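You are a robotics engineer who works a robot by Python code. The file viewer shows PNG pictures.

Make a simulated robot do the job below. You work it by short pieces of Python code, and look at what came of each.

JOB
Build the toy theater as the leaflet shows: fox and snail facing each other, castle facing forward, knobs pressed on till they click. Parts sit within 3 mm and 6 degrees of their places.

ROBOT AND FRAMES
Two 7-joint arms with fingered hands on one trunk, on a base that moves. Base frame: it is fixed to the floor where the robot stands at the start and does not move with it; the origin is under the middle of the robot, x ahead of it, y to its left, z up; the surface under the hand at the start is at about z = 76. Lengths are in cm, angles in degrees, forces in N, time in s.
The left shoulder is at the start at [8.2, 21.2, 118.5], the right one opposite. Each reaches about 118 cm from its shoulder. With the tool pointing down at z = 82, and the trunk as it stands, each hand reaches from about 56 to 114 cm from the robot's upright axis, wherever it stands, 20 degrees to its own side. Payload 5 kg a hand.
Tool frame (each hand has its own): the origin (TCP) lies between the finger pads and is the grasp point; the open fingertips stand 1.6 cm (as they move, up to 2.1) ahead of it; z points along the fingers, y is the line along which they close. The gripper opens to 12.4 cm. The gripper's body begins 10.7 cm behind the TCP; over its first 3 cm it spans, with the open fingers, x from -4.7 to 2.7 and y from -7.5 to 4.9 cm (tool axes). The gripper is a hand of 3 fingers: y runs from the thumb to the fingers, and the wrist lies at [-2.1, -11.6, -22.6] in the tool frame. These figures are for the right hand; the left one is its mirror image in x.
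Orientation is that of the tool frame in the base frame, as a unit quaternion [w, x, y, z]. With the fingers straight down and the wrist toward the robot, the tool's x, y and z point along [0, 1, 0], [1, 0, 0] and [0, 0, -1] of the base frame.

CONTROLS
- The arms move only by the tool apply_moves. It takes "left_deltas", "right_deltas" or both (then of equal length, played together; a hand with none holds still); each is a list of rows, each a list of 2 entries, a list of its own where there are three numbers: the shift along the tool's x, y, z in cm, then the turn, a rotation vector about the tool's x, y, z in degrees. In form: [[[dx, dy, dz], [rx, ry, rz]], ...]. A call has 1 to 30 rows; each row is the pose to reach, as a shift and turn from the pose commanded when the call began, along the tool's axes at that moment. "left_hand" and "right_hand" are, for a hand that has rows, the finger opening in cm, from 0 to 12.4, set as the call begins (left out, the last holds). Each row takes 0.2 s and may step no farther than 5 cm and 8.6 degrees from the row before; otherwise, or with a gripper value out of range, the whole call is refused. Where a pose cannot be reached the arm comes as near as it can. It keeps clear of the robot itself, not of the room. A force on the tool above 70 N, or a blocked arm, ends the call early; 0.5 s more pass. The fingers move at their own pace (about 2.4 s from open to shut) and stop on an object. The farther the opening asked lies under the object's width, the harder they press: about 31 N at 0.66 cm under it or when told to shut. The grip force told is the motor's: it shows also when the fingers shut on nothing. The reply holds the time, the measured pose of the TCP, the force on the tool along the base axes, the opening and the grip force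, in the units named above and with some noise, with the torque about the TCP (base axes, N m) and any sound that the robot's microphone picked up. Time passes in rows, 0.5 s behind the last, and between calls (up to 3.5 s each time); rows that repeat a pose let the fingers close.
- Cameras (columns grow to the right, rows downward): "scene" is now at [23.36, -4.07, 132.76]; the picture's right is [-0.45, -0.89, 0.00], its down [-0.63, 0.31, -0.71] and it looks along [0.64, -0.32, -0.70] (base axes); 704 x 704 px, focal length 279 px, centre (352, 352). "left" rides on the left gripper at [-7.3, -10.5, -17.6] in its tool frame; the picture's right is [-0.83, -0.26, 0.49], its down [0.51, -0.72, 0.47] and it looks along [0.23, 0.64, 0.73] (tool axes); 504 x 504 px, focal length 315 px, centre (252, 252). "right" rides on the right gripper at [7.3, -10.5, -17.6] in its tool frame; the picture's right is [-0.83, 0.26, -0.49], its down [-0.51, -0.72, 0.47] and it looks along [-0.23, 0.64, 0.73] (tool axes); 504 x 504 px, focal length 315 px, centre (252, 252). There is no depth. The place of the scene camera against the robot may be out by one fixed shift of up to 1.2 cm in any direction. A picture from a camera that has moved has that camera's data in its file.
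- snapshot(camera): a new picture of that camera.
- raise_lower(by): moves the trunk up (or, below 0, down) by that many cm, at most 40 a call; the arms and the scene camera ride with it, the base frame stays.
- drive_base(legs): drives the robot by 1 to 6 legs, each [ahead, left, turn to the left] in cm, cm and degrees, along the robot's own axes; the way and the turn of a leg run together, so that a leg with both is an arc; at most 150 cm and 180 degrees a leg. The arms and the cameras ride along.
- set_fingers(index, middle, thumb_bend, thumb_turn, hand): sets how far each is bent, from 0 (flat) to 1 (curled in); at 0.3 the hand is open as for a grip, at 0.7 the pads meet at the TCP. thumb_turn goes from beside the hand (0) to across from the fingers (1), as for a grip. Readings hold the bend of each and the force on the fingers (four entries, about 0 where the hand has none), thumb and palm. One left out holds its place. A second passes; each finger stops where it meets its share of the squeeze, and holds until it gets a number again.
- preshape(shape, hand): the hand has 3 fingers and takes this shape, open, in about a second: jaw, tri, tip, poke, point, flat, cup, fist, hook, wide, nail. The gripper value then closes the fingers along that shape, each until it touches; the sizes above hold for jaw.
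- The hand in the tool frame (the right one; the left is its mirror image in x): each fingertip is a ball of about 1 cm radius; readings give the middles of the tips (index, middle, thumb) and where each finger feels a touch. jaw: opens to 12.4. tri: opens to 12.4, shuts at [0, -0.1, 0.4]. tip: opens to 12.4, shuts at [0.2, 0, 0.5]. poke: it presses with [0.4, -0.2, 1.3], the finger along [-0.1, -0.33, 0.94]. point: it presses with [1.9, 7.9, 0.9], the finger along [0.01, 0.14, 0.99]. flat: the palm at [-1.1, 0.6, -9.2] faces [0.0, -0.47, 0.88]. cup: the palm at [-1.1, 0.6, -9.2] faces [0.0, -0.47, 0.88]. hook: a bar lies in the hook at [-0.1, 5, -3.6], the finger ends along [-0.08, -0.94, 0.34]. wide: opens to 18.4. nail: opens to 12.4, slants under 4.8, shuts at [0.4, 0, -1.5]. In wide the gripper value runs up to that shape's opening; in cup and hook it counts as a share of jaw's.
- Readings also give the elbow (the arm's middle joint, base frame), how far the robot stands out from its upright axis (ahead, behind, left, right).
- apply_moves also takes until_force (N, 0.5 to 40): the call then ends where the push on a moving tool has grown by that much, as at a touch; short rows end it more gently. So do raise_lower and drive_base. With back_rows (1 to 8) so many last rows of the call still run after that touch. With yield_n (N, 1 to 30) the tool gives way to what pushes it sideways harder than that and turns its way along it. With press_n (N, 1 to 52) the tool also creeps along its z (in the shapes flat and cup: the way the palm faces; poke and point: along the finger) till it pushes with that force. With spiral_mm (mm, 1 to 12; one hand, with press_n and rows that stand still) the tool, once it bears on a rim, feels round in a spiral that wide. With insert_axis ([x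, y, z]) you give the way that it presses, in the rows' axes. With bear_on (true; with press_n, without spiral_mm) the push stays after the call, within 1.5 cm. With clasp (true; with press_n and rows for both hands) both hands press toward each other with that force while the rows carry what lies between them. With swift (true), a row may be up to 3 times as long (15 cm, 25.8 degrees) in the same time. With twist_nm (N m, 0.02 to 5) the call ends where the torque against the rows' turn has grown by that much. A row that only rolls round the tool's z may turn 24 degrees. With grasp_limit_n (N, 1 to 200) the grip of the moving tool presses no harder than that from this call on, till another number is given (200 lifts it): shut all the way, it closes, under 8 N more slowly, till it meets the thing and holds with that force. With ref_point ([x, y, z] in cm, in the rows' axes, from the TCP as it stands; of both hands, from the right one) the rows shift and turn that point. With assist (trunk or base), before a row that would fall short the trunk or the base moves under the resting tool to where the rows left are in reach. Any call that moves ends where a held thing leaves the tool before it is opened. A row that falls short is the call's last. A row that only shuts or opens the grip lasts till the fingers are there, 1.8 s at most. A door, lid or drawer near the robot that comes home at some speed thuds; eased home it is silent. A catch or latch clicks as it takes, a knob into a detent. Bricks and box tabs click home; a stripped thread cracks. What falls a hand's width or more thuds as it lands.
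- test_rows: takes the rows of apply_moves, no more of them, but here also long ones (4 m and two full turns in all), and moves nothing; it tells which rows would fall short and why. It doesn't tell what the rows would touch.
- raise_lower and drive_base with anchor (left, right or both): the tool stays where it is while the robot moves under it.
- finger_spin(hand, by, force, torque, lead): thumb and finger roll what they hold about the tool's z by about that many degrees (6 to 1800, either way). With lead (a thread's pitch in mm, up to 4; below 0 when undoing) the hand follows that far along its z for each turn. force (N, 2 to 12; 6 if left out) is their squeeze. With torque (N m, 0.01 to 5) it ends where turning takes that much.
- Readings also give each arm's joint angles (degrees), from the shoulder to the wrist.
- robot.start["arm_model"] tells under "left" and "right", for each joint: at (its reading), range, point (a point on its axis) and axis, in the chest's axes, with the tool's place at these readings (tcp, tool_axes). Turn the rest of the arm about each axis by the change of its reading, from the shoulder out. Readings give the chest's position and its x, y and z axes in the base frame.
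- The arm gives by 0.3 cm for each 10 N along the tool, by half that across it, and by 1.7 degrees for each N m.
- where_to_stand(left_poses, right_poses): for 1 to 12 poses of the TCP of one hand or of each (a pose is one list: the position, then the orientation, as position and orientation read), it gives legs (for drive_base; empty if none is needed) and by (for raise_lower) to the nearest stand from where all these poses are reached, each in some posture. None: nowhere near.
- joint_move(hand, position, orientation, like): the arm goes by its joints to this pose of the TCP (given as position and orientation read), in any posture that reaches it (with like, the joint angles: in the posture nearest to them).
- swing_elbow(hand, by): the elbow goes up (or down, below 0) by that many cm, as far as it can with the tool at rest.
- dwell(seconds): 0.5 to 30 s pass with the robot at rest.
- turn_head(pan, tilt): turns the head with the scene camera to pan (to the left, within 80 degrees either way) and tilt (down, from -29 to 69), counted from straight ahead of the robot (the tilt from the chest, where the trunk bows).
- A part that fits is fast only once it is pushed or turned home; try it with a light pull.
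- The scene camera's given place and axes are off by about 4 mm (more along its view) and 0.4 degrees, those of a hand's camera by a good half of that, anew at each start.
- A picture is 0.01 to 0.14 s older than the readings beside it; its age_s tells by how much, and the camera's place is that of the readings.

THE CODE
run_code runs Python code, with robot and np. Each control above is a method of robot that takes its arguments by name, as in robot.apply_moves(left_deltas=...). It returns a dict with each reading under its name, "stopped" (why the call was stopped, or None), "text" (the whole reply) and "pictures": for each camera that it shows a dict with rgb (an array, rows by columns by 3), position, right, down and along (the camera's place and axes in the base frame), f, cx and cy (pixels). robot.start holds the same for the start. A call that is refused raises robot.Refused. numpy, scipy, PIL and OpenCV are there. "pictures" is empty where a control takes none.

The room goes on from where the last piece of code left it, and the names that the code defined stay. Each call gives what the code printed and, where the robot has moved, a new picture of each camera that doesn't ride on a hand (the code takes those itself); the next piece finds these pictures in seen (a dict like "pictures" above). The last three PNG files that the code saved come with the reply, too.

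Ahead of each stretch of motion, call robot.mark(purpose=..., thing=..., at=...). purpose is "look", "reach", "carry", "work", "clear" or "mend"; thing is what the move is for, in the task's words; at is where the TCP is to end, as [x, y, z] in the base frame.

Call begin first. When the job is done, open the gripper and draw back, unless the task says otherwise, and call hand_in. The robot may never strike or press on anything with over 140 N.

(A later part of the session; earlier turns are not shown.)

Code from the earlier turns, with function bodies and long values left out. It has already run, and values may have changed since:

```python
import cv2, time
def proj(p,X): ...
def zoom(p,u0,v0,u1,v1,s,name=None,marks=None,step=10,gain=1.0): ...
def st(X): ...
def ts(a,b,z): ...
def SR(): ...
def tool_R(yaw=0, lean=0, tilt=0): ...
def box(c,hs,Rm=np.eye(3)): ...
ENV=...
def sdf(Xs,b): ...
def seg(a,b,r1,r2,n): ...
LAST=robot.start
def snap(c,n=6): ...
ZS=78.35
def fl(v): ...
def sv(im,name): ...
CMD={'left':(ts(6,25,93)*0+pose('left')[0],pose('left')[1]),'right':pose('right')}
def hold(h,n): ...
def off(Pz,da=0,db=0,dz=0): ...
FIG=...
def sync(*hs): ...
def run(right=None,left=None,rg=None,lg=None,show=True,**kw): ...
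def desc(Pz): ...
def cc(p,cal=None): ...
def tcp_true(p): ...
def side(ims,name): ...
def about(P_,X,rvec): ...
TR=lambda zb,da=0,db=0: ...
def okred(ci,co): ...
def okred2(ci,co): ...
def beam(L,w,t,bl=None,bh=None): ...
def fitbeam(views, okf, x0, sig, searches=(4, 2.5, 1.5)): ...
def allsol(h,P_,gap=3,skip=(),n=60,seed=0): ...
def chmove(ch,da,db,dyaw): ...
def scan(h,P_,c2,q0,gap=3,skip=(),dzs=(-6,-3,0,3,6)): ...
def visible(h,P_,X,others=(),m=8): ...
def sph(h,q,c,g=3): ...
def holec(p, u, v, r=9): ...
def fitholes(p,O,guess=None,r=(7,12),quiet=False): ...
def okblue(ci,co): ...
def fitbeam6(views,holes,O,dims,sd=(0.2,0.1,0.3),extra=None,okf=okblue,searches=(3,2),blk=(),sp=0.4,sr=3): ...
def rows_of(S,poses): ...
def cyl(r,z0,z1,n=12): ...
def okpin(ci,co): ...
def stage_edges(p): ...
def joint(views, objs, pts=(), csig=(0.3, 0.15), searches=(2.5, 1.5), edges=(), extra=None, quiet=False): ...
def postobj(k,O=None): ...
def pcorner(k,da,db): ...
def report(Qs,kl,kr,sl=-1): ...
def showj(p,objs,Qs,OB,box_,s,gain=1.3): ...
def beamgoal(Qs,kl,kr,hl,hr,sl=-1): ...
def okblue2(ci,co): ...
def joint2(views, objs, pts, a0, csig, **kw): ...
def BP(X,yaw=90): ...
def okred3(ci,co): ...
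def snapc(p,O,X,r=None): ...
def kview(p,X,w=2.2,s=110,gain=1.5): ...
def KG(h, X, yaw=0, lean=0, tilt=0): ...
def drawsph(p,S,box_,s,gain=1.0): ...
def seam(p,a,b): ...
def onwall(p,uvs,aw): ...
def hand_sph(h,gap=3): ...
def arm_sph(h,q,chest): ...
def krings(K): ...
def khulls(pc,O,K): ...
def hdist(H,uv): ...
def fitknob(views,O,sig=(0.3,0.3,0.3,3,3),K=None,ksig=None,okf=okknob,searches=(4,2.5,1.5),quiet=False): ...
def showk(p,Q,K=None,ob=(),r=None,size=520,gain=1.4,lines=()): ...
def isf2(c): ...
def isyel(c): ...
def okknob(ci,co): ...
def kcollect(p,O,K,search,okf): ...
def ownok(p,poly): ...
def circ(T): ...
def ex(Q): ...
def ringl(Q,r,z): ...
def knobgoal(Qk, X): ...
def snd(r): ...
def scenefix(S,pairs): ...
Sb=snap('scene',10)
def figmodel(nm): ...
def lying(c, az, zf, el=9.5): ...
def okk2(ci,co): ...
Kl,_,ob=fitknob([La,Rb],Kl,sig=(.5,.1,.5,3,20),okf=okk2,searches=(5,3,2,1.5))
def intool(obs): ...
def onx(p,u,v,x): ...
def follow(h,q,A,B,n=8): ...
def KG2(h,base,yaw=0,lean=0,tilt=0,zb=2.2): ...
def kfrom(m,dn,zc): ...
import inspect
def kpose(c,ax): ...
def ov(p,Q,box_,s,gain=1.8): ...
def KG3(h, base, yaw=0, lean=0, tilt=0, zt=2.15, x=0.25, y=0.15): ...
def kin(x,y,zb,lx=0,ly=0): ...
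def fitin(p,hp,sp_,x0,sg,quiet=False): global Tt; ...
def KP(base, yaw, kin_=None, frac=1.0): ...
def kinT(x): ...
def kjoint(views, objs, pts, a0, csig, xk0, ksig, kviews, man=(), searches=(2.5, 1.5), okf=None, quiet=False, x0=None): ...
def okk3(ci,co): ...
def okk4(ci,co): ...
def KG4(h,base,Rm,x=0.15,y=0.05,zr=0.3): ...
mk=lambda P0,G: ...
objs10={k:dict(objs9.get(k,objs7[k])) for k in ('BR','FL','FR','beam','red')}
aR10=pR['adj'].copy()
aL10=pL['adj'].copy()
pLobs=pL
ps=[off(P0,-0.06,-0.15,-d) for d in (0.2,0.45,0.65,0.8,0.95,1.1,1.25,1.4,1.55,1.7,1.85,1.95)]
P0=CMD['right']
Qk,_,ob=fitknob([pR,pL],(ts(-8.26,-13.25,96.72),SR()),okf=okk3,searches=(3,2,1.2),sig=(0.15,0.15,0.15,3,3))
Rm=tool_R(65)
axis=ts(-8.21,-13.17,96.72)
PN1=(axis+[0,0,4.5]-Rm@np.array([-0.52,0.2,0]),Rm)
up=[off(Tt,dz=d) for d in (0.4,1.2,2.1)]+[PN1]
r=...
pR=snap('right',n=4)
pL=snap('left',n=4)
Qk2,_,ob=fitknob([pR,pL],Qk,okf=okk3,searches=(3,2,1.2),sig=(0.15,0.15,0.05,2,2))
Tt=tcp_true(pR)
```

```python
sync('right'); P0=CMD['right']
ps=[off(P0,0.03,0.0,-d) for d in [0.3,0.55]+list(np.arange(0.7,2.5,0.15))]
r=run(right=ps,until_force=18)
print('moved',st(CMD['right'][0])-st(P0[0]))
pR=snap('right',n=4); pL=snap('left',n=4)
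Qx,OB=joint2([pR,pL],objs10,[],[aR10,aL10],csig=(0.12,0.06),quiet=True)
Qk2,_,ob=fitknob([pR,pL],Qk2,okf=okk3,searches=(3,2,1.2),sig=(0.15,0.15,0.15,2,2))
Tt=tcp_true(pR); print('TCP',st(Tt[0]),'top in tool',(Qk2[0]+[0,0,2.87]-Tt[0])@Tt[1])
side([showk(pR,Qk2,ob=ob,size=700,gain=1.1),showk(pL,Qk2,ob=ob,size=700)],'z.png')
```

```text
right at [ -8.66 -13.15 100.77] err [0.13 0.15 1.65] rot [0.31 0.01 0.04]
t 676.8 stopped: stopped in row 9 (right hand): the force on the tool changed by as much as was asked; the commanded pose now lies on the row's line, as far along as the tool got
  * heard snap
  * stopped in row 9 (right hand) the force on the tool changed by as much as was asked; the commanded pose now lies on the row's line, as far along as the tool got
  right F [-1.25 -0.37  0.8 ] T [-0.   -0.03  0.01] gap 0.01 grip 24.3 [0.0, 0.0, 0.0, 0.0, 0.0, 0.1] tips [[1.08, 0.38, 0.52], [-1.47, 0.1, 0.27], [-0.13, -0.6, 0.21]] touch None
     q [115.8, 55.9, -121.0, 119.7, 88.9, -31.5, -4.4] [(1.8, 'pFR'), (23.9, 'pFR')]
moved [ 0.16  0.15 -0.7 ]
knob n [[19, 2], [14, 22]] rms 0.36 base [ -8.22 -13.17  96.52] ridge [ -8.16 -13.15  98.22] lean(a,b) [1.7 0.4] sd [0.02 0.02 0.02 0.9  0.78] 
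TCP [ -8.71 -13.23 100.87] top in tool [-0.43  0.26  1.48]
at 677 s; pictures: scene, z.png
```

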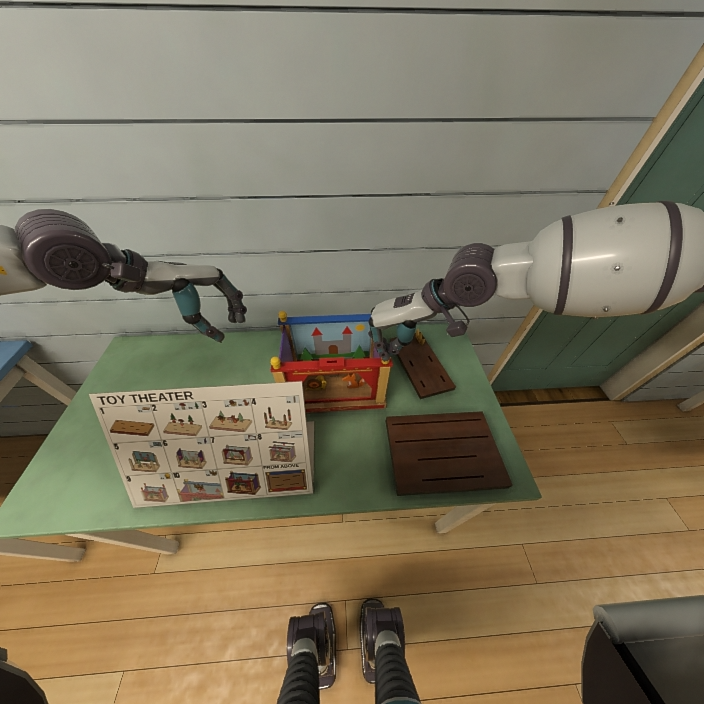

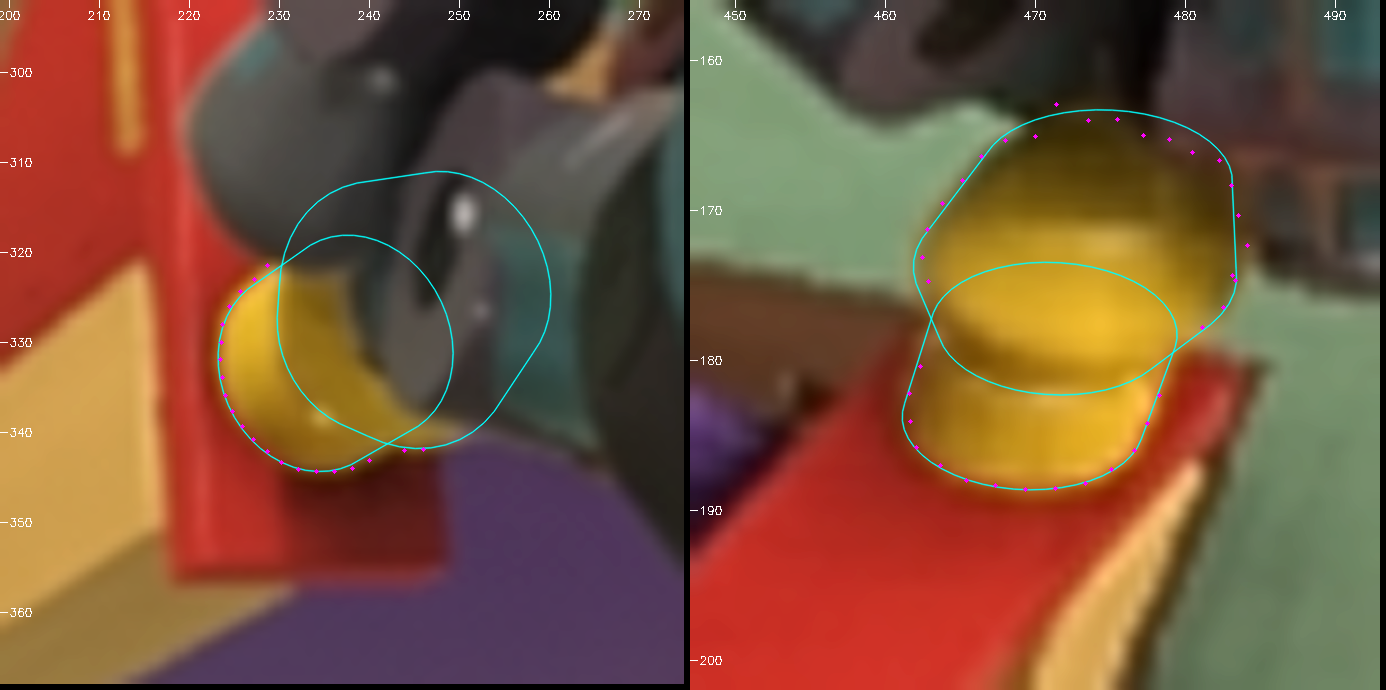

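```python
CMD['right']=Tt; P0=Tt; Rm=tool_R(65)
PG_=(ts(-8.2,-13.17,98.32)-Rm@np.array([-0.25,0.12,0]),Rm)
robot.mark(purpose='work',thing='yellow knob',at=fl(PG_[0]))
ps=[off(P0,dz=0.2),off(P0,dz=0.3),off(P0,dz=0.3),off(P0,dz=0.3),off(P0,dz=0.1)]+[(PG_[0]+[0,0,d],Rm) for d in (2.0,1.2,0.6,0.2,0,0)]
r=run(right=ps,rg=3.4,until_force=2.5,show=False); print(r['stopped'],st(CMD['right'][0]),st(PG_[0]),LAST.get('right_touch'),LAST['right_fingertips'])
pR0=snap('right',n=4); pL0=snap('left',n=4); Tt=tcp_true(pR0)
Qk3,_,ob=fitknob([pR0],(ts(-8.2,-13.1,96.62),SR()),okf=okk3,searches=(4,3,2,1.2),sig=(0.2,0.2,0.02,1,1)); rt=(Qk3[0]+[0,0,1.7]-Tt[0])@Tt[1]; print('ridge in tool',rt)
if not r['stopped'] and abs(rt[0]+0.25)<0.25 and abs(rt[1]-0.1)<0.25:
    r=run(right=hold('right',5),rg=0,grasp_limit_n=5)
    P0=CMD['right']
    r=run(right=[off(P0,0.08,0.05,d) for d in (0.12,0.24,0.36,0.36,0.36)],until_force=3)
    print('moved',st(CMD['right'][0])-st(P0[0]))
pL=snap('left',n=4); pR=snap('right',n=4)
a=np.hstack([zoom(pL0,440,150,500,210,10,gain=1.3,step=5),zoom(pL,440,150,500,210,10,gain=1.3,step=5)])
b=np.hstack([zoom(pR0,214,285,274,345,10,gain=1.2,step=5),zoom(pR,214,285,274,345,10,gain=1.2,step=5)])
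sv(np.vstack([a,b]),'j.png')
```

```text
None [ -8.59 -13.22  98.23] [ -8.48 -13.17  98.32] [[1.33, 2.75, 1.58], None, None] [[0.82, 2.69, 0.51], [-1.58, 2.74, 0.54], [-0.01, -2.77, 0.45]]
knob n [[14, 26]] rms 0.43 base [ -8.26 -13.17  96.62] ridge [ -8.26 -13.14  98.32] lean(a,b) [-0.2  1. ] sd [0.02 0.01 0.02 0.66 0.66] 
ridge in tool [-0.27  0.19 -0.09]
right at [ -8.57 -13.22  98.27] err [0.02 0.01 0.04] rot [ 0.12  0.01 -0.06]
t 682.4 stopped: None
  right F [0.17 1.05 3.41] T [ 0.14  0.05 -0.04] gap 0.82 grip 5.3 [8.3, 2.2, 0.1, 0.0, 5.1, 0.1] tips [[0.85, 1.25, 0.45], [-1.47, 0.66, 0.49], [0.11, -2.06, 0.44]] touch [[1.07, 0.95, 0.95], [-0.94, 0.16, 0.17], [-0.01, -1.27, -0.11]]
     q [113.1, 55.4, -121.4, 118.7, 85.6, -29.8, -3.1] [(-0.8, 'pFR'), (21.5, 'pFR')]
right at [ -8.36 -13.08  98.42] err [ 0.13  0.08 -0.21] rot [-0.13 -0.01  0.07]
t 683.6 stopped: None
  right F [ 0.35  0.1  -0.9 ] T [-0.01 -0.02 -0.01] gap 0.82 grip 5.5 [5.2, 2.3, 0.1, 0.0, 4.9, 0.0] tips [[0.85, 1.25, 0.45], [-1.47, 0.66, 0.49], [0.11, -2.06, 0.44]] touch [[0.82, 0.75, 0.69], [-0.9, 0.33, 0.14], [-0.02, -1.35, -0.05]]
     q [113.3, 55.2, -121.2, 118.7, 85.7, -30.1, -2.9] [(-0.6, 'pFR'), (21.7, 'pFR')]
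moved [0.21 0.13 0.15]
at 684 s; pictures: scene, j.png
```

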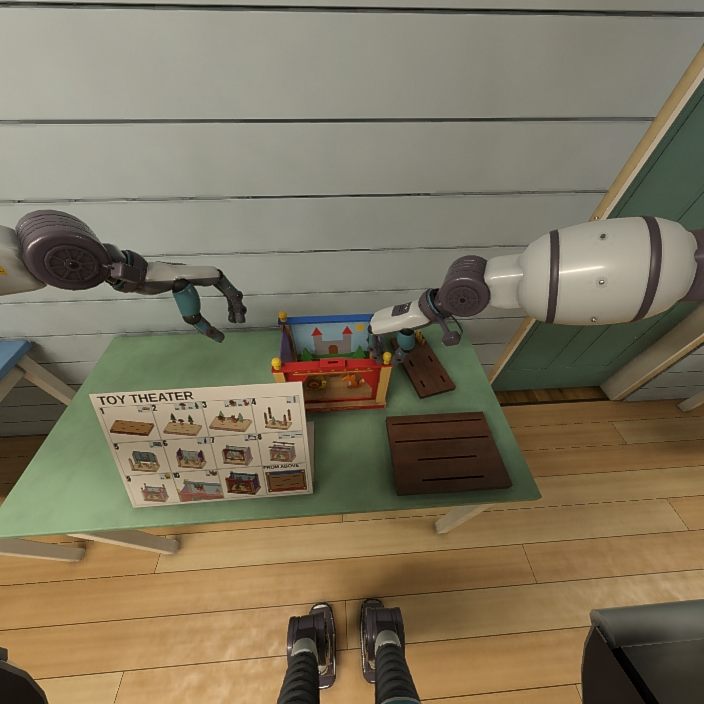

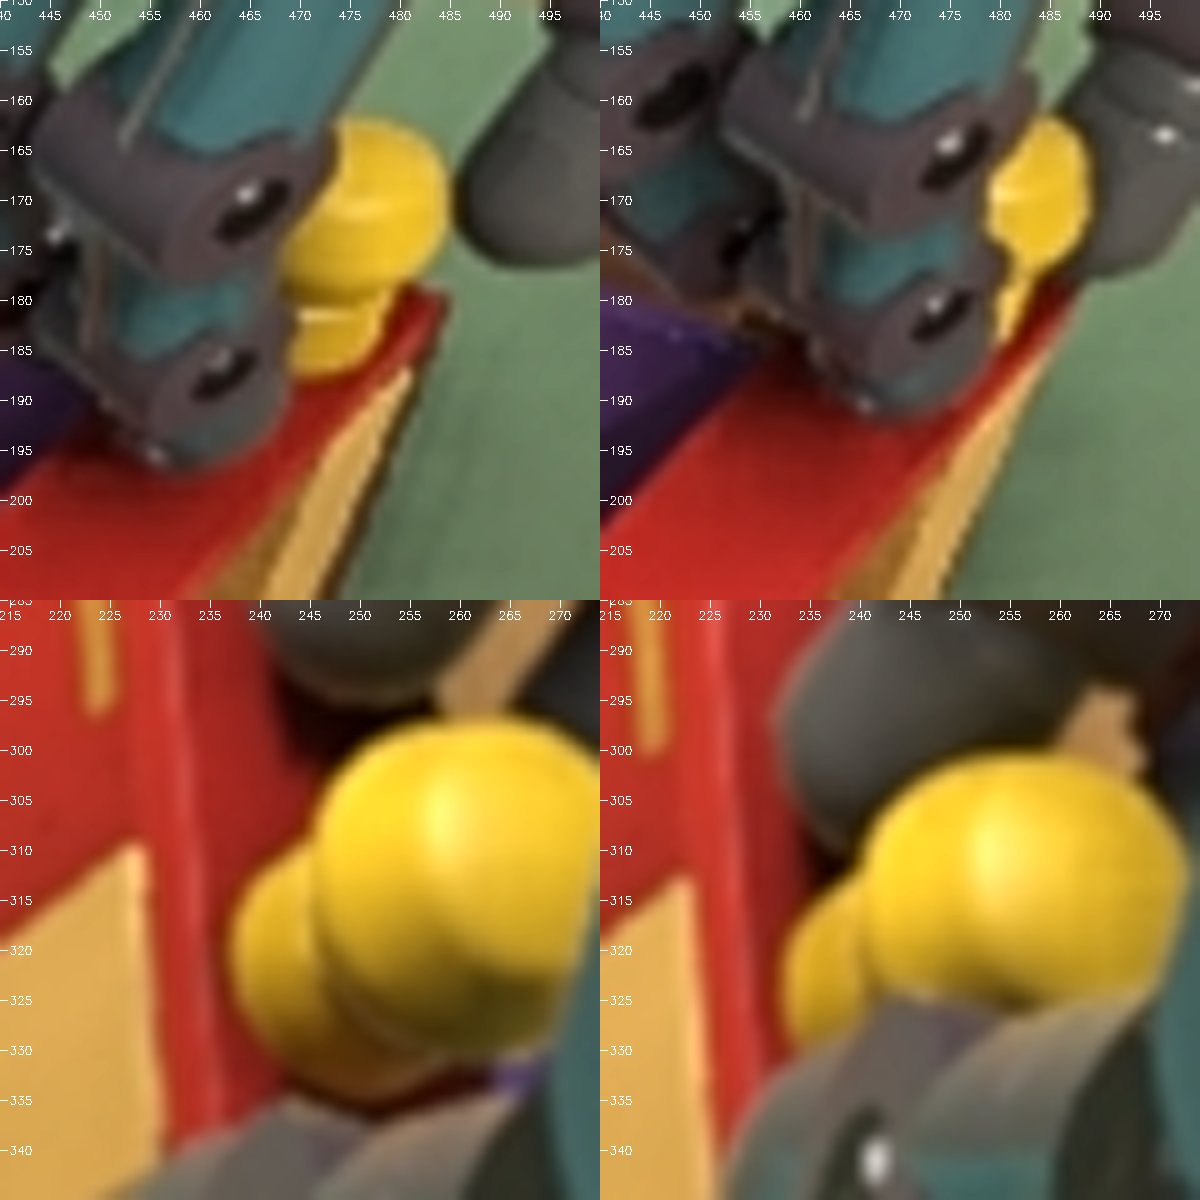

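```python
sync('right'); P0=CMD['right']
robot.mark(purpose='clear',thing='yellow knob',at=fl(P0[0]+[0,0,4]))
r=run(right=[off(P0,0.1,0.05,-0.05),off(P0,0.2,0.08,-0.1)],show=False)
r=run(right=hold('right',4),rg=4.2)
pR=snap('right',n=4); pL=snap('left',n=4)
Qx,OB=joint2([pR,pL],objs10,[],[aR10,aL10],csig=(0.12,0.06),quiet=True); print(desc(Qx['red']),desc(Qx['beam']))
Qk3,_,ob=fitknob([pR,pL],Qk2,okf=okk3,searches=(3,2,1.2),sig=(0.2,0.2,0.15,2,2)); Tt=tcp_true(pR); print('ridge in tool',(Qk3[0]+[0,0,1.7]-Tt[0])@Tt[1])
side([zoom(pLobs,230,120,504,410,3,gain=1.3,step=20),zoom(pL,230,120,504,410,3,gain=1.3,step=20)],'j.png')
print(desc(Kl)); print({k:(ENV[k][0],ENV[k][1]) for k in ('tl','tr','mush','snail','fox','crown','frack','prack')}); print(ENV['frack'][2])
```

```text
right at [ -8.27 -13.2   98.45] err [-0.01 -0.01  0.01] rot [-0.06 -0.01 -0.  ]
t 686.5 stopped: None
  right F [-0.06  0.21 -0.13] T [ 0.01 -0.01  0.03] gap 4.16 grip 0.1 [0.0, 0.0, 0.0, 0.0, 0.0, 0.1] tips [[0.93, 3.07, 0.51], [-1.67, 3.15, 0.56], [-0.02, -3.19, 0.37]] touch None
     q [113.2, 55.0, -121.1, 118.3, 86.0, -30.2, -3.3] [(0.3, 'redb'), (21.6, 'pFR')]
(array([-8.16, -0.04, 95.68]), array([-0.  ,  0.  , 89.96])) (array([ 8.23, -0.04, 95.68]), array([ 0.  ,  0.01, 90.15]))
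knob n [[16, 32], [15, 19]] rms 0.5 base [ -8.27 -13.22  96.58] ridge [ -8.2  -13.18  98.28] lean(a,b) [2.3 1.1] sd [0.01 0.01 0.02 0.77 0.64] 
ridge in tool [ 0.01 -0.08  0.15]
(array([-1.49,  5.84, 79.69]), array([80.36, 18.52, 17.87]))
{'tl': (array([ 4.2 ,  8.  , 83.93]), array([0.3 , 2.7 , 5.25])), 'tr': (array([ 4.2 , -8.  , 83.93]), array([0.3 , 2.7 , 5.25])), 'mush': (array([ 1.  ,  0.  , 81.58]), array([0.3, 2.7, 2.9])), 'snail': (array([-3.6 ,  5.6 , 81.03]), array([0.3 , 3.3 , 2.35])), 'fox': (array([-3.6 , -5.6 , 82.08]), array([0.3, 3.5, 3.4])), 'crown': (array([ 15.18, -30.52,  79.68]), array([2.6, 0.3, 2.1])), 'frack': (array([  6.11, -29.02,  76.68]), array([12.5,  6. ,  0.9])), 'prack': (array([-24. , -28.5,  77.1]), array([10.1 , 14.05,  1.3 ]))}
[[ 0.97 -0.22  0.  ]
 [ 0.22  0.97  0.  ]
 [ 0.    0.    1.  ]]
at 687 s; pictures: scene, j.png
```

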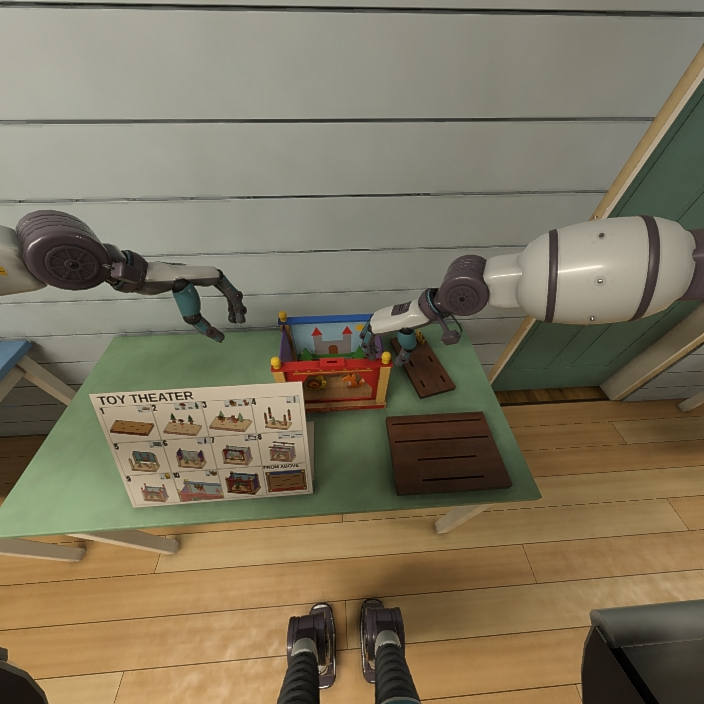

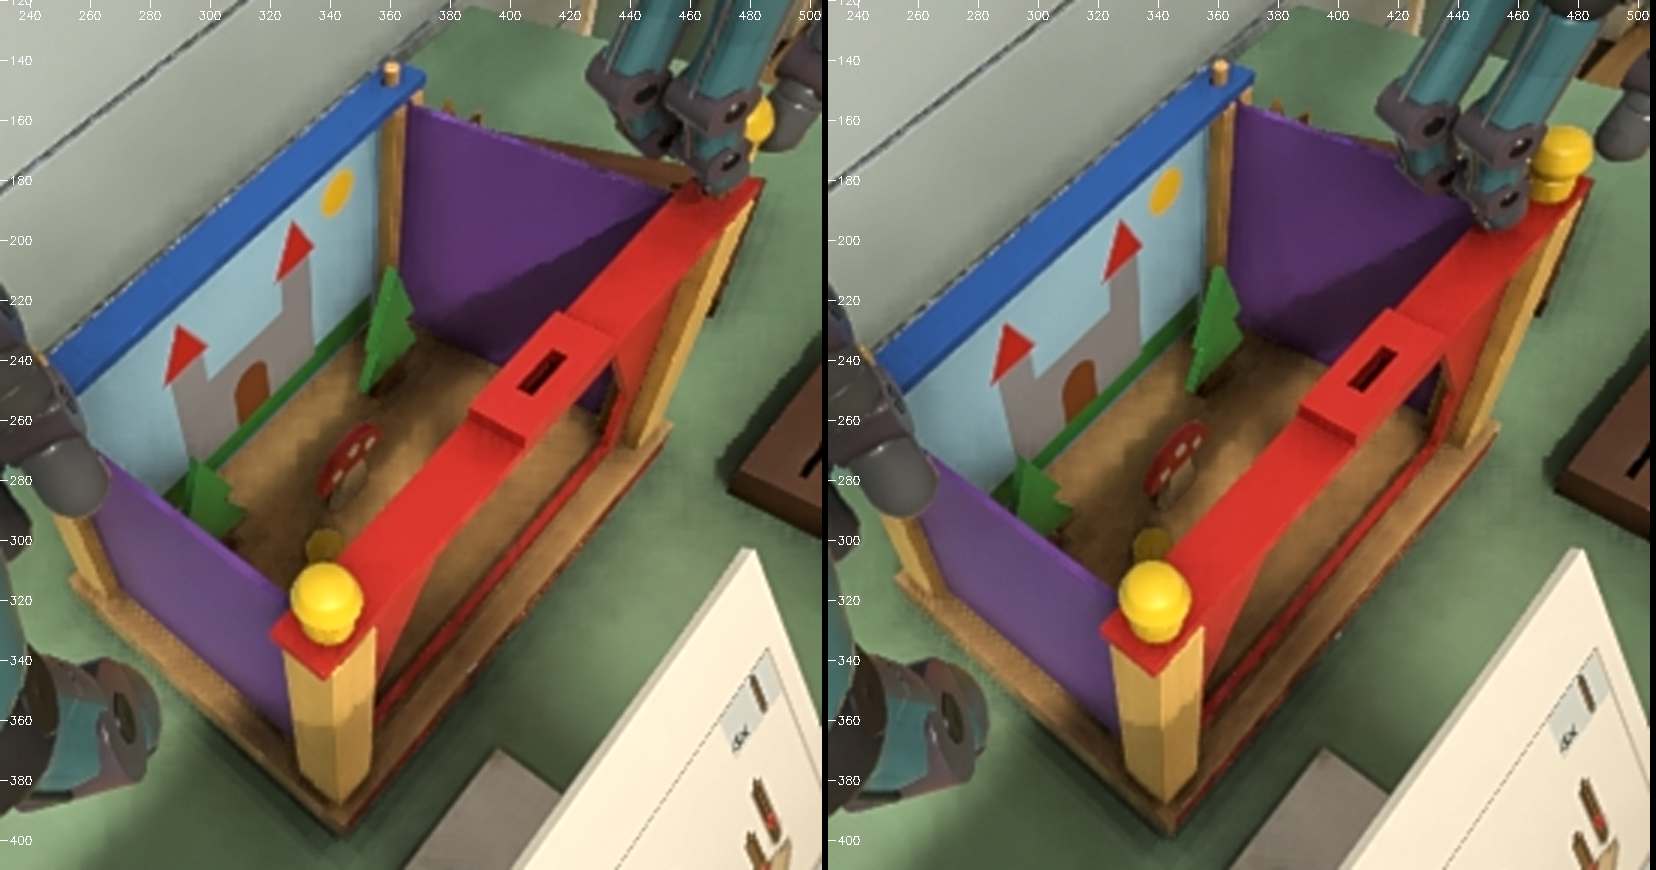

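```python
ENV['kFR']=box((-8.2,-13.2,98.0),(1.1,1.1,1.45))
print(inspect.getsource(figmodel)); print(type(FIG), FIG.keys() if hasattr(FIG,'keys') else '')
for k,v in FIG.items(): print(k,type(v),(v if not isinstance(v,(list,tuple)) else [type(x) for x in v]))
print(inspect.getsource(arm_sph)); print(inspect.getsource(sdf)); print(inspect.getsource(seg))
```

```text
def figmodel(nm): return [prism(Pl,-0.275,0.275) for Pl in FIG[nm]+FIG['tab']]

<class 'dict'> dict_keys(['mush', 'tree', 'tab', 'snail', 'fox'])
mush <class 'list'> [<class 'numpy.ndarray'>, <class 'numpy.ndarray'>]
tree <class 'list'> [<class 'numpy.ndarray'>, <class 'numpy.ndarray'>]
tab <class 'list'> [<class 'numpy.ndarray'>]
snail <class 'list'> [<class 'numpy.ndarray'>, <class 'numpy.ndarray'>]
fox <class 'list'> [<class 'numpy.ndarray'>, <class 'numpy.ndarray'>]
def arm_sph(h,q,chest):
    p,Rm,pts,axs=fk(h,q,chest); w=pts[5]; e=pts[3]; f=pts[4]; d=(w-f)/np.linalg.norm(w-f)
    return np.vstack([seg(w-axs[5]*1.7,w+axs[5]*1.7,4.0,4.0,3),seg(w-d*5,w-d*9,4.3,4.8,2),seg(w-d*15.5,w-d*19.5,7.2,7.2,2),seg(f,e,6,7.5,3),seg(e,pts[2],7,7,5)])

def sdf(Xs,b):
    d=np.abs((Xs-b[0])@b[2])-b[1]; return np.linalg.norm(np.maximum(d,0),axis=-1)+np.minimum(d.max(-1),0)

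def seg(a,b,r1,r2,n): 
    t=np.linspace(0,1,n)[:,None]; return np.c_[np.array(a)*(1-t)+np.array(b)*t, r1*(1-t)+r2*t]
at 687 s; pictures: none, as the robot has not moved
```

```python
pS=snap('scene',n=8)
side([zoom(pL,384,40,504,210,5,gain=1.4,step=10),zoom(pS,355,250,495,380,7,gain=1.2,step=10)],'j.png')
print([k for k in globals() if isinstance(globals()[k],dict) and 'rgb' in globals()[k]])
```

```text
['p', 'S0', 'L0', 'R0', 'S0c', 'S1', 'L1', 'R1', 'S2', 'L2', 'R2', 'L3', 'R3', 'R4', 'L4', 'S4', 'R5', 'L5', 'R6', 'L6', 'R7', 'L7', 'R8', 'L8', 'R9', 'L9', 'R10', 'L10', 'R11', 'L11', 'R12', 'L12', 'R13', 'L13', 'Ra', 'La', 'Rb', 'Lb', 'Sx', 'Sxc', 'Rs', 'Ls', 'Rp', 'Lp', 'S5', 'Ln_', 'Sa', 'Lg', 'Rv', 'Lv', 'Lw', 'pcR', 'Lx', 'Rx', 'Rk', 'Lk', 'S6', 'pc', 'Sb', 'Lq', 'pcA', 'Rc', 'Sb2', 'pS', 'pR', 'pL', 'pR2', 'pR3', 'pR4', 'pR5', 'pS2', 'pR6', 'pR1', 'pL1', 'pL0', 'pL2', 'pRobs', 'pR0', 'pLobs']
at 687 s; pictures: j.png
```

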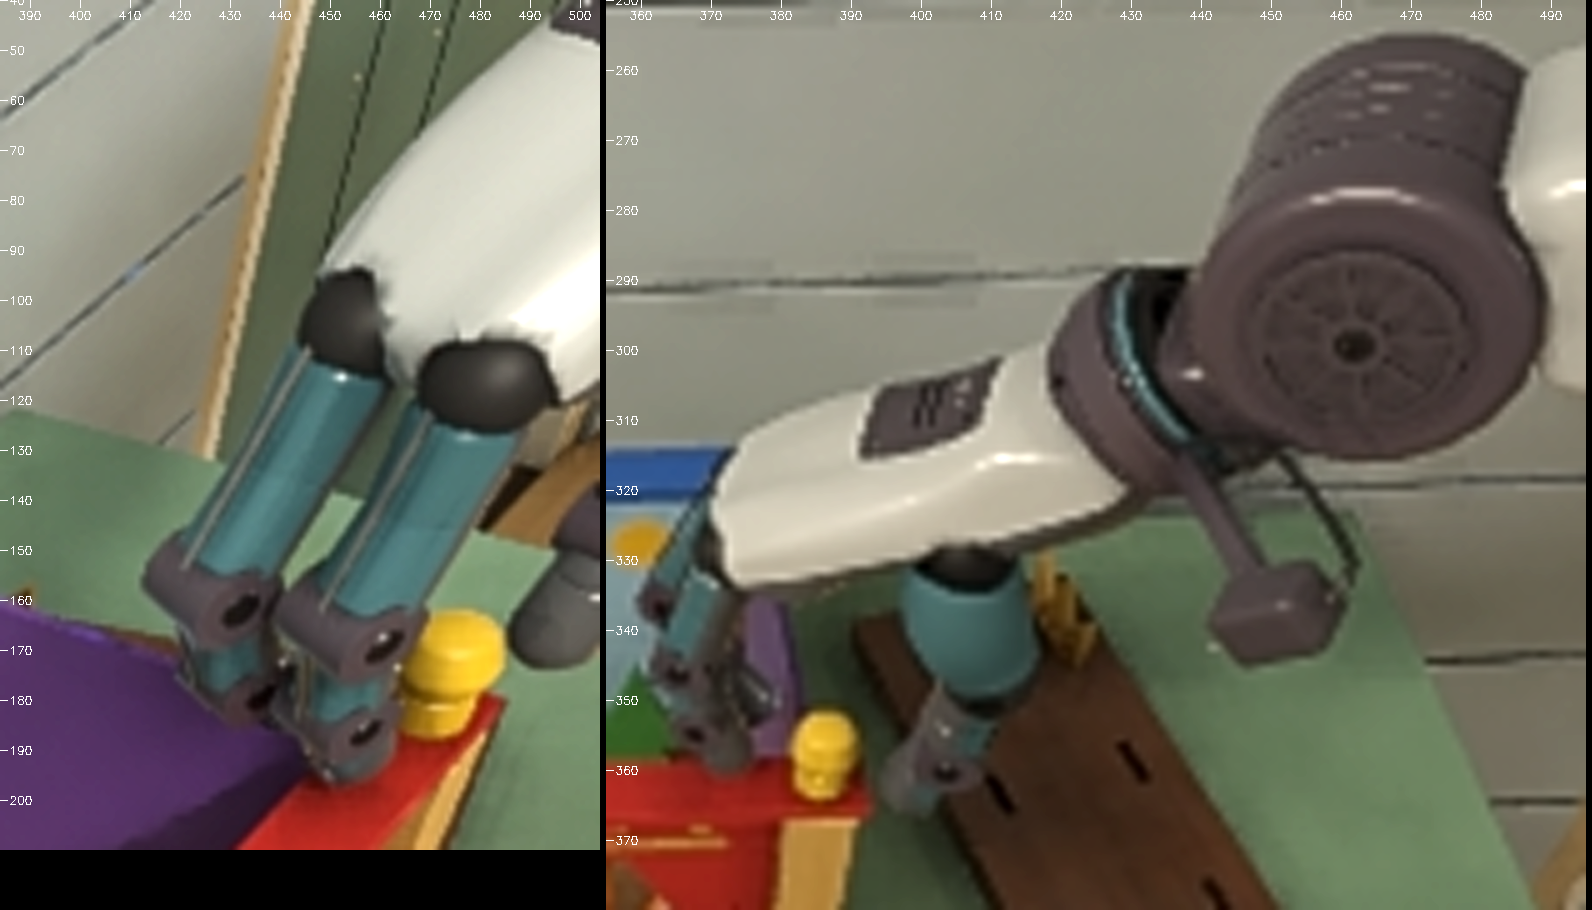

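```python
sv(zoom(pR,200,180,340,390,5,gain=1.5,step=10),'j.png')
pS['adj']=Sb['adj']; 
pr_=proj(cc(pS),np.array([Qk3[0]+[0,0,2.0],ts(-8.2,13.25,98.55)])); print(pr_)
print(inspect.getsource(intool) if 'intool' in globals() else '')
print(FIG['snail'],FIG['mush'])
```

```text
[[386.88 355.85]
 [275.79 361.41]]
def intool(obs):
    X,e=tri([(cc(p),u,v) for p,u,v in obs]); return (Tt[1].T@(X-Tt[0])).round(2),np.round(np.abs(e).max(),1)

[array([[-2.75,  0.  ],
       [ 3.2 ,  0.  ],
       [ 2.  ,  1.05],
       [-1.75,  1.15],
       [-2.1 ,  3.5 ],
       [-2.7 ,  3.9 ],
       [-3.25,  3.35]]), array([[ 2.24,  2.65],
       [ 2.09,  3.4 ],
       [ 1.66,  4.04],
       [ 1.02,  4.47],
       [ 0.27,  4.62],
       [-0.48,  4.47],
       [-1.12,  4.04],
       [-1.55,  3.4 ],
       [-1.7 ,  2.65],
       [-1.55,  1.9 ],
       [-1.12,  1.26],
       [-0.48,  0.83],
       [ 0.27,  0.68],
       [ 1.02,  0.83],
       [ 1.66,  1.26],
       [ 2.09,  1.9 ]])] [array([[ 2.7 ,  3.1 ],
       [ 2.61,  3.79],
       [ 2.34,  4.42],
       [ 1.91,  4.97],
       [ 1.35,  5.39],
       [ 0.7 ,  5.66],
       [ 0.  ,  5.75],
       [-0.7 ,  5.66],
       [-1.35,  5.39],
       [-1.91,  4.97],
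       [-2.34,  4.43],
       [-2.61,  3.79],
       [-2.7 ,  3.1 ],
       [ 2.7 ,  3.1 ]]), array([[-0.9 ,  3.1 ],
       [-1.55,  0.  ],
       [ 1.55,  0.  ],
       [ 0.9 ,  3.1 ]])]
at 687 s; pictures: j.png
```

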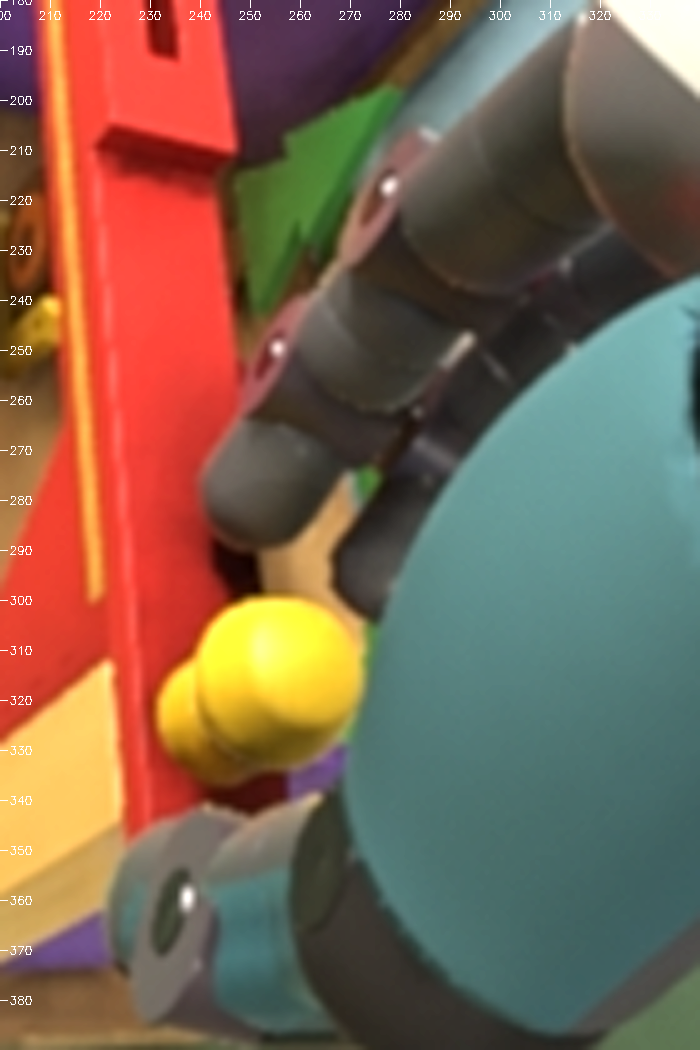

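```python
Tt=tcp_true(pR)
# scene camera: re-tie on the two front knobs (seen at 386.4,356.3)
print('DIP',intool([(pL,456.2,187.2),(pR,253.8,252.3)]),intool([(pL,456.2,187.2),(pR,253.8,252.3),(pS,368.1,354.4)]))
print('PIP',intool([(pL,460.7,169),(pR,275.7,219.5)]),intool([(pL,460.7,169),(pR,275.7,219.5),(pS,365.7,345.4)]))
print('thumb IP',intool([(pR,234,361.7),(pS,404.1,360.2)]))
print('MCP',intool([(pL,481,117),(pS,372.5,329)]))
print('mid PIP',intool([(pL,432,161.5),(pS,362.6,335.5)]))
H=hand_sph('right',4.16); S=np.c_[H[:,:3]@Tt[1].T+Tt[0],H[:,3]]
side([drawsph(pS,S,np.array((355,250,495,380)),7,gain=1.2),drawsph(pL,S,np.array((384,40,504,210)),5,gain=1.4)],'j.png')
```

```text
DIP (array([ 1.86,  4.1 , -0.77]), np.float64(0.1)) (array([ 1.84,  4.11, -0.8 ]), np.float64(0.4))
PIP (array([ 2.21,  4.76, -3.99]), np.float64(0.1)) (array([ 2.17,  4.77, -4.04]), np.float64(1.0))
thumb IP (array([ 1.22, -4.36, -1.87]), np.float64(0.3))
MCP (array([ 1.5 ,  3.67, -9.36]), np.float64(0.4))
mid PIP (array([-0.38,  6.45, -4.22]), np.float64(0.9))
at 687 s; pictures: j.png
```

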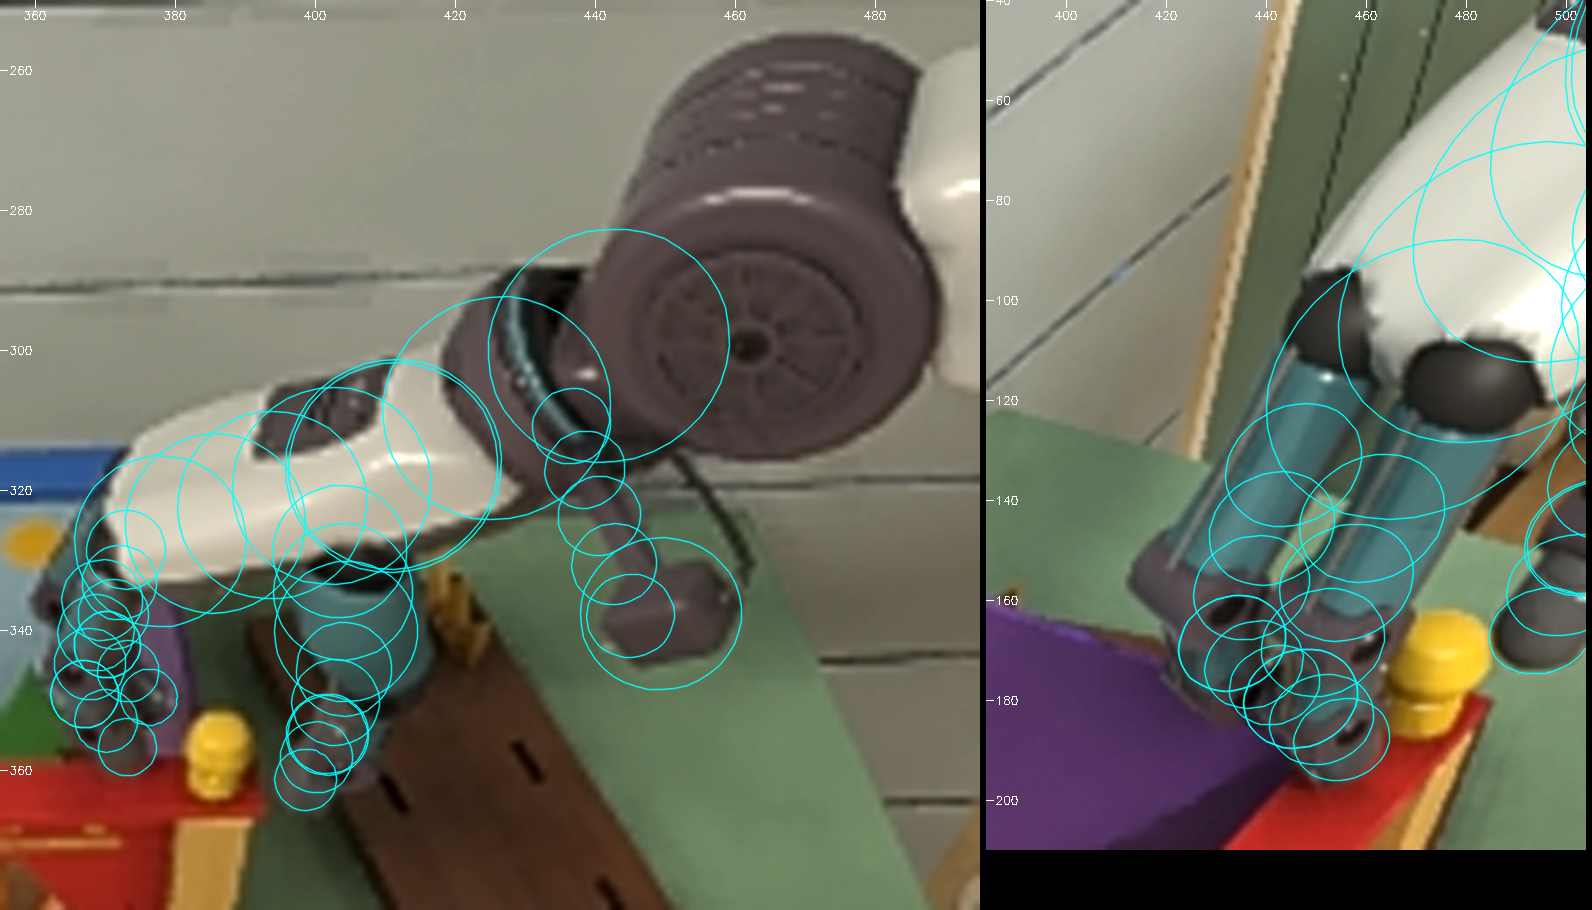

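```python
def tip_sph(g=2.85):
    dip=[0.35,g+1.05,-0.75]; pip=[0.7,0.45*g+3.4,-3.95]; ip=[0,-0.9*g-1.55,-1.87]; mp=[0,-0.4*g-2.7,-5.5]
    S={'index':np.vstack([seg([0.2,g,0.55],dip,0.95,1.15,3),seg(dip,pip,1.1,1.25,4),seg(pip,[1.2,3.7,-9.4],1.2,1.4,5)]),
       'thumb':np.vstack([seg([0,-g,0.42],ip,1.08,1.35,4),seg(ip,mp,1.3,1.55,4),seg([0,-2.9-0.2*g,-7],[-0.3,-2.6,-10],2.1,2.0,3)]),
       'middle':np.vstack([seg([-1.3,-0.4,-5.6],[-1.4,0.2,-3.1],0.95,1.15,3),seg([-1.4,0.2,-3.1],[-1.5,3.4,-3.6],1.15,1.3,4),seg([-1.5,3.4,-3.6],[-1.4,4.3,-9.6],1.25,1.4,5)]),
       'palm':np.vstack([seg([-0.3,3,-10.3],[-1.2,-3.5,-14],2.8,3.1,5),seg([-1.2,-3.5,-14],[-2.1,-8.3,-18.2],3.1,3.1,3)]),
       'cam':np.vstack([seg([0,-8,-17],[7.3,-10.5,-17.8],1.0,0.9,5),np.array([[7.5,-11.1,-18.3,1.8]])]),
       'wrist':seg([-3.8,-11.6,-22.6],[-0.4,-11.6,-22.6],4.0,4.0,3)}
    return S
def figd(Xs,nm,a,b,sg=1):
    d=np.full(len(Xs),99.)
    for Pl in FIG[nm]:
        C=np.c_[b+sg*Pl[:,0],ZS+Pl[:,1]].astype(np.float32)
        e=np.array([max(0,-cv2.pointPolygonTest(C,(float(x[1]),float(x[2])),True)) for x in Xs]); d=np.minimum(d,np.hypot(e,np.maximum(0,np.abs(Xs[:,0]-a)-0.275)))
    return d
FIGP={'snail':('snail',-3.6,5.6,1),'mush':('mush',1,0,1),'tl':('tree',4.2,8,1),'fox':('fox',-3.6,-5.6,1)}
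def tclear(Pz,g=2.85,detail=False):
    out=[]
    for k,H in tip_sph(g).items():
        X=st(H[:,:3]@Pz[1].T+Pz[0])
        if k in('index','thumb','middle'):
            for n,f in FIGP.items(): out.append((round(float((figd(X,*f)-H[:,3]).min()),2),k,n))
        for n in ('blue','redb','redk','pros','sky','wL','wR','kFL','kFR','kBL','pFL','pBL'): out.append((round(float((sdf(X,ENV[n])-H[:,3]).min()),2),k,n))
    out.sort(); return out[:5] if detail else out[0]
print(ENV['redk'][:2],ENV['redb'][:2],ENV['wL'][:2])
def pinchpose(K,yaw,lean,tilt,hi=1.28,side_=0.0):
    # index in the base's hole, thumb on the dome, the line between them along the tool's y
    Rm=tool_R(yaw,lean,tilt); y=Rm[:,1].copy(); y[2]=0; y/=np.linalg.norm(y); ax=K[1][:,2].copy(); ax[2]=0; ax/=np.linalg.norm(ax)
    S=K[0]-0.8*ax+side_*np.cross([0,0,1],y); C=K[0]+1.33*ax; t=(S-C)[:2]@y[:2]; pp=np.linalg.norm((S-C)[:2]-t*y[:2]); L=t+np.sqrt(2.6**2-pp**2)
    mid=S-y*L/2; mid[2]=0; P=(mid-Rm@np.array([0.1,0,0.48]),Rm); zi=(P[0]+Rm@[0.2,2.85,0.55])[2]; zt=(P[0]+Rm@[0,-2.85,0.42])[2]
    return (P[0]+[0,0,ZS+hi-min(zi,zt)],Rm),L
res=[]
for yaw in (92,96,100,104,108):
    for lean in (0,-4,-8,-12,-16):
        for tilt in (0,3,6,10):
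            Pz,L=pinchpose(Kl,yaw,lean,tilt); c=tclear(Pz,2.75); res.append((c[0],yaw,lean,tilt,st(Pz[0]).round(2),tclear(Pz,2.75,True)[:3]))
for yaw in (92,96,100,104,108):
    for x in sorted([r_ for r_ in res if r_[1]==yaw],key=lambda x:-x[0])[:4]: print(x)
```

```text
(array([-8.2,  0. , 96.5]), array([1.2, 3. , 0.8])) (array([-8.2 ,  0.  , 96.08]), array([ 1.2, 14.8,  0.4])) (array([ 0.  , 13.2 , 87.03]), array([7.5 , 0.25, 8.35]))
(0.15, 92, 0, 10, array([-1.64,  4.44, 81.  ]), [(0.15, 'index', 'snail'), (0.88, 'thumb', 'mush'), (0.88, 'thumb', 'snail')])
(0.13, 92, 0, 6, array([-1.63,  4.41, 80.8 ]), [(0.13, 'index', 'snail'), (0.85, 'thumb', 'mush'), (0.93, 'thumb', 'snail')])
(0.12, 92, 0, 3, array([-1.63,  4.38, 80.66]), [(0.12, 'index', 'snail'), (0.84, 'thumb', 'mush'), (0.95, 'thumb', 'snail')])
(0.1, 92, 0, 0, array([-1.63,  4.35, 80.51]), [(0.1, 'index', 'snail'), (0.53, 'cam', 'redb'), (0.8, 'thumb', 'mush')])
(0.02, 96, 0, 10, array([-1.48,  4.41, 81.  ]), [(0.02, 'index', 'snail'), (0.48, 'thumb', 'mush'), (0.99, 'palm', 'wL')])
(0.0, 96, 0, 6, array([-1.48,  4.38, 80.8 ]), [(0.0, 'index', 'snail'), (0.44, 'thumb', 'mush'), (1.25, 'thumb', 'snail')])
(-0.01, 96, 0, 3, array([-1.48,  4.35, 80.66]), [(-0.01, 'index', 'snail'), (0.42, 'thumb', 'mush'), (1.23, 'cam', 'redb')])
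(-0.02, 96, 0, 0, array([-1.47,  4.33, 80.51]), [(-0.02, 'index', 'snail'), (0.38, 'thumb', 'mush'), (0.53, 'cam', 'redb')])
(-0.1, 100, 0, 10, array([-1.33,  4.4 , 81.  ]), [(-0.1, 'index', 'snail'), (0.07, 'thumb', 'mush'), (1.02, 'palm', 'wL')])
(-0.12, 100, 0, 3, array([-1.32,  4.35, 80.66]), [(-0.12, 'index', 'snail'), (0.0, 'thumb', 'mush'), (1.23, 'cam', 'redb')])
(-0.12, 100, 0, 6, array([-1.32,  4.37, 80.8 ]), [(-0.12, 'index', 'snail'), (0.03, 'thumb', 'mush'), (1.57, 'thumb', 'snail')])
(-0.13, 100, 0, 0, array([-1.31,  4.32, 80.51]), [(-0.13, 'index', 'snail'), (-0.04, 'thumb', 'mush'), (0.54, 'cam', 'redb')])
(-0.29, 104, -4, 10, array([-1.23,  4.4 , 81.01]), [(-0.29, 'index', 'snail'), (-0.1, 'thumb', 'mush'), (1.23, 'middle', 'wL')])
(-0.3, 104, -4, 6, array([-1.21,  4.37, 80.82]), [(-0.3, 'index', 'snail'), (-0.18, 'thumb', 'mush'), (1.33, 'cam', 'redb')])
(-0.34, 104, 0, 10, array([-1.17,  4.41, 81.  ]), [(-0.34, 'thumb', 'mush'), (-0.22, 'index', 'snail'), (1.06, 'palm', 'wL')])
(-0.34, 104, -4, 3, array([-1.2 ,  4.35, 80.67]), [(-0.34, 'index', 'snail'), (-0.24, 'thumb', 'mush'), (0.68, 'cam', 'redb')])
(-0.47, 108, -8, 10, array([-1.13,  4.41, 81.01]), [(-0.47, 'index', 'snail'), (-0.28, 'thumb', 'mush'), (1.39, 'cam', 'redk')])
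(-0.51, 108, -4, 10, array([-1.07,  4.43, 81.01]), [(-0.51, 'thumb', 'mush'), (-0.4, 'index', 'snail'), (1.26, 'middle', 'wL')])
(-0.54, 108, -8, 6, array([-1.1 ,  4.39, 80.82]), [(-0.54, 'index', 'snail'), (-0.4, 'thumb', 'mush'), (0.67, 'cam', 'redb')])
(-0.55, 108, -12, 10, array([-1.19,  4.4 , 81.02]), [(-0.55, 'index', 'snail'), (-0.05, 'thumb', 'mush'), (0.63, 'cam', 'redk')])
at 687 s; pictures: none, as the robot has not moved
```

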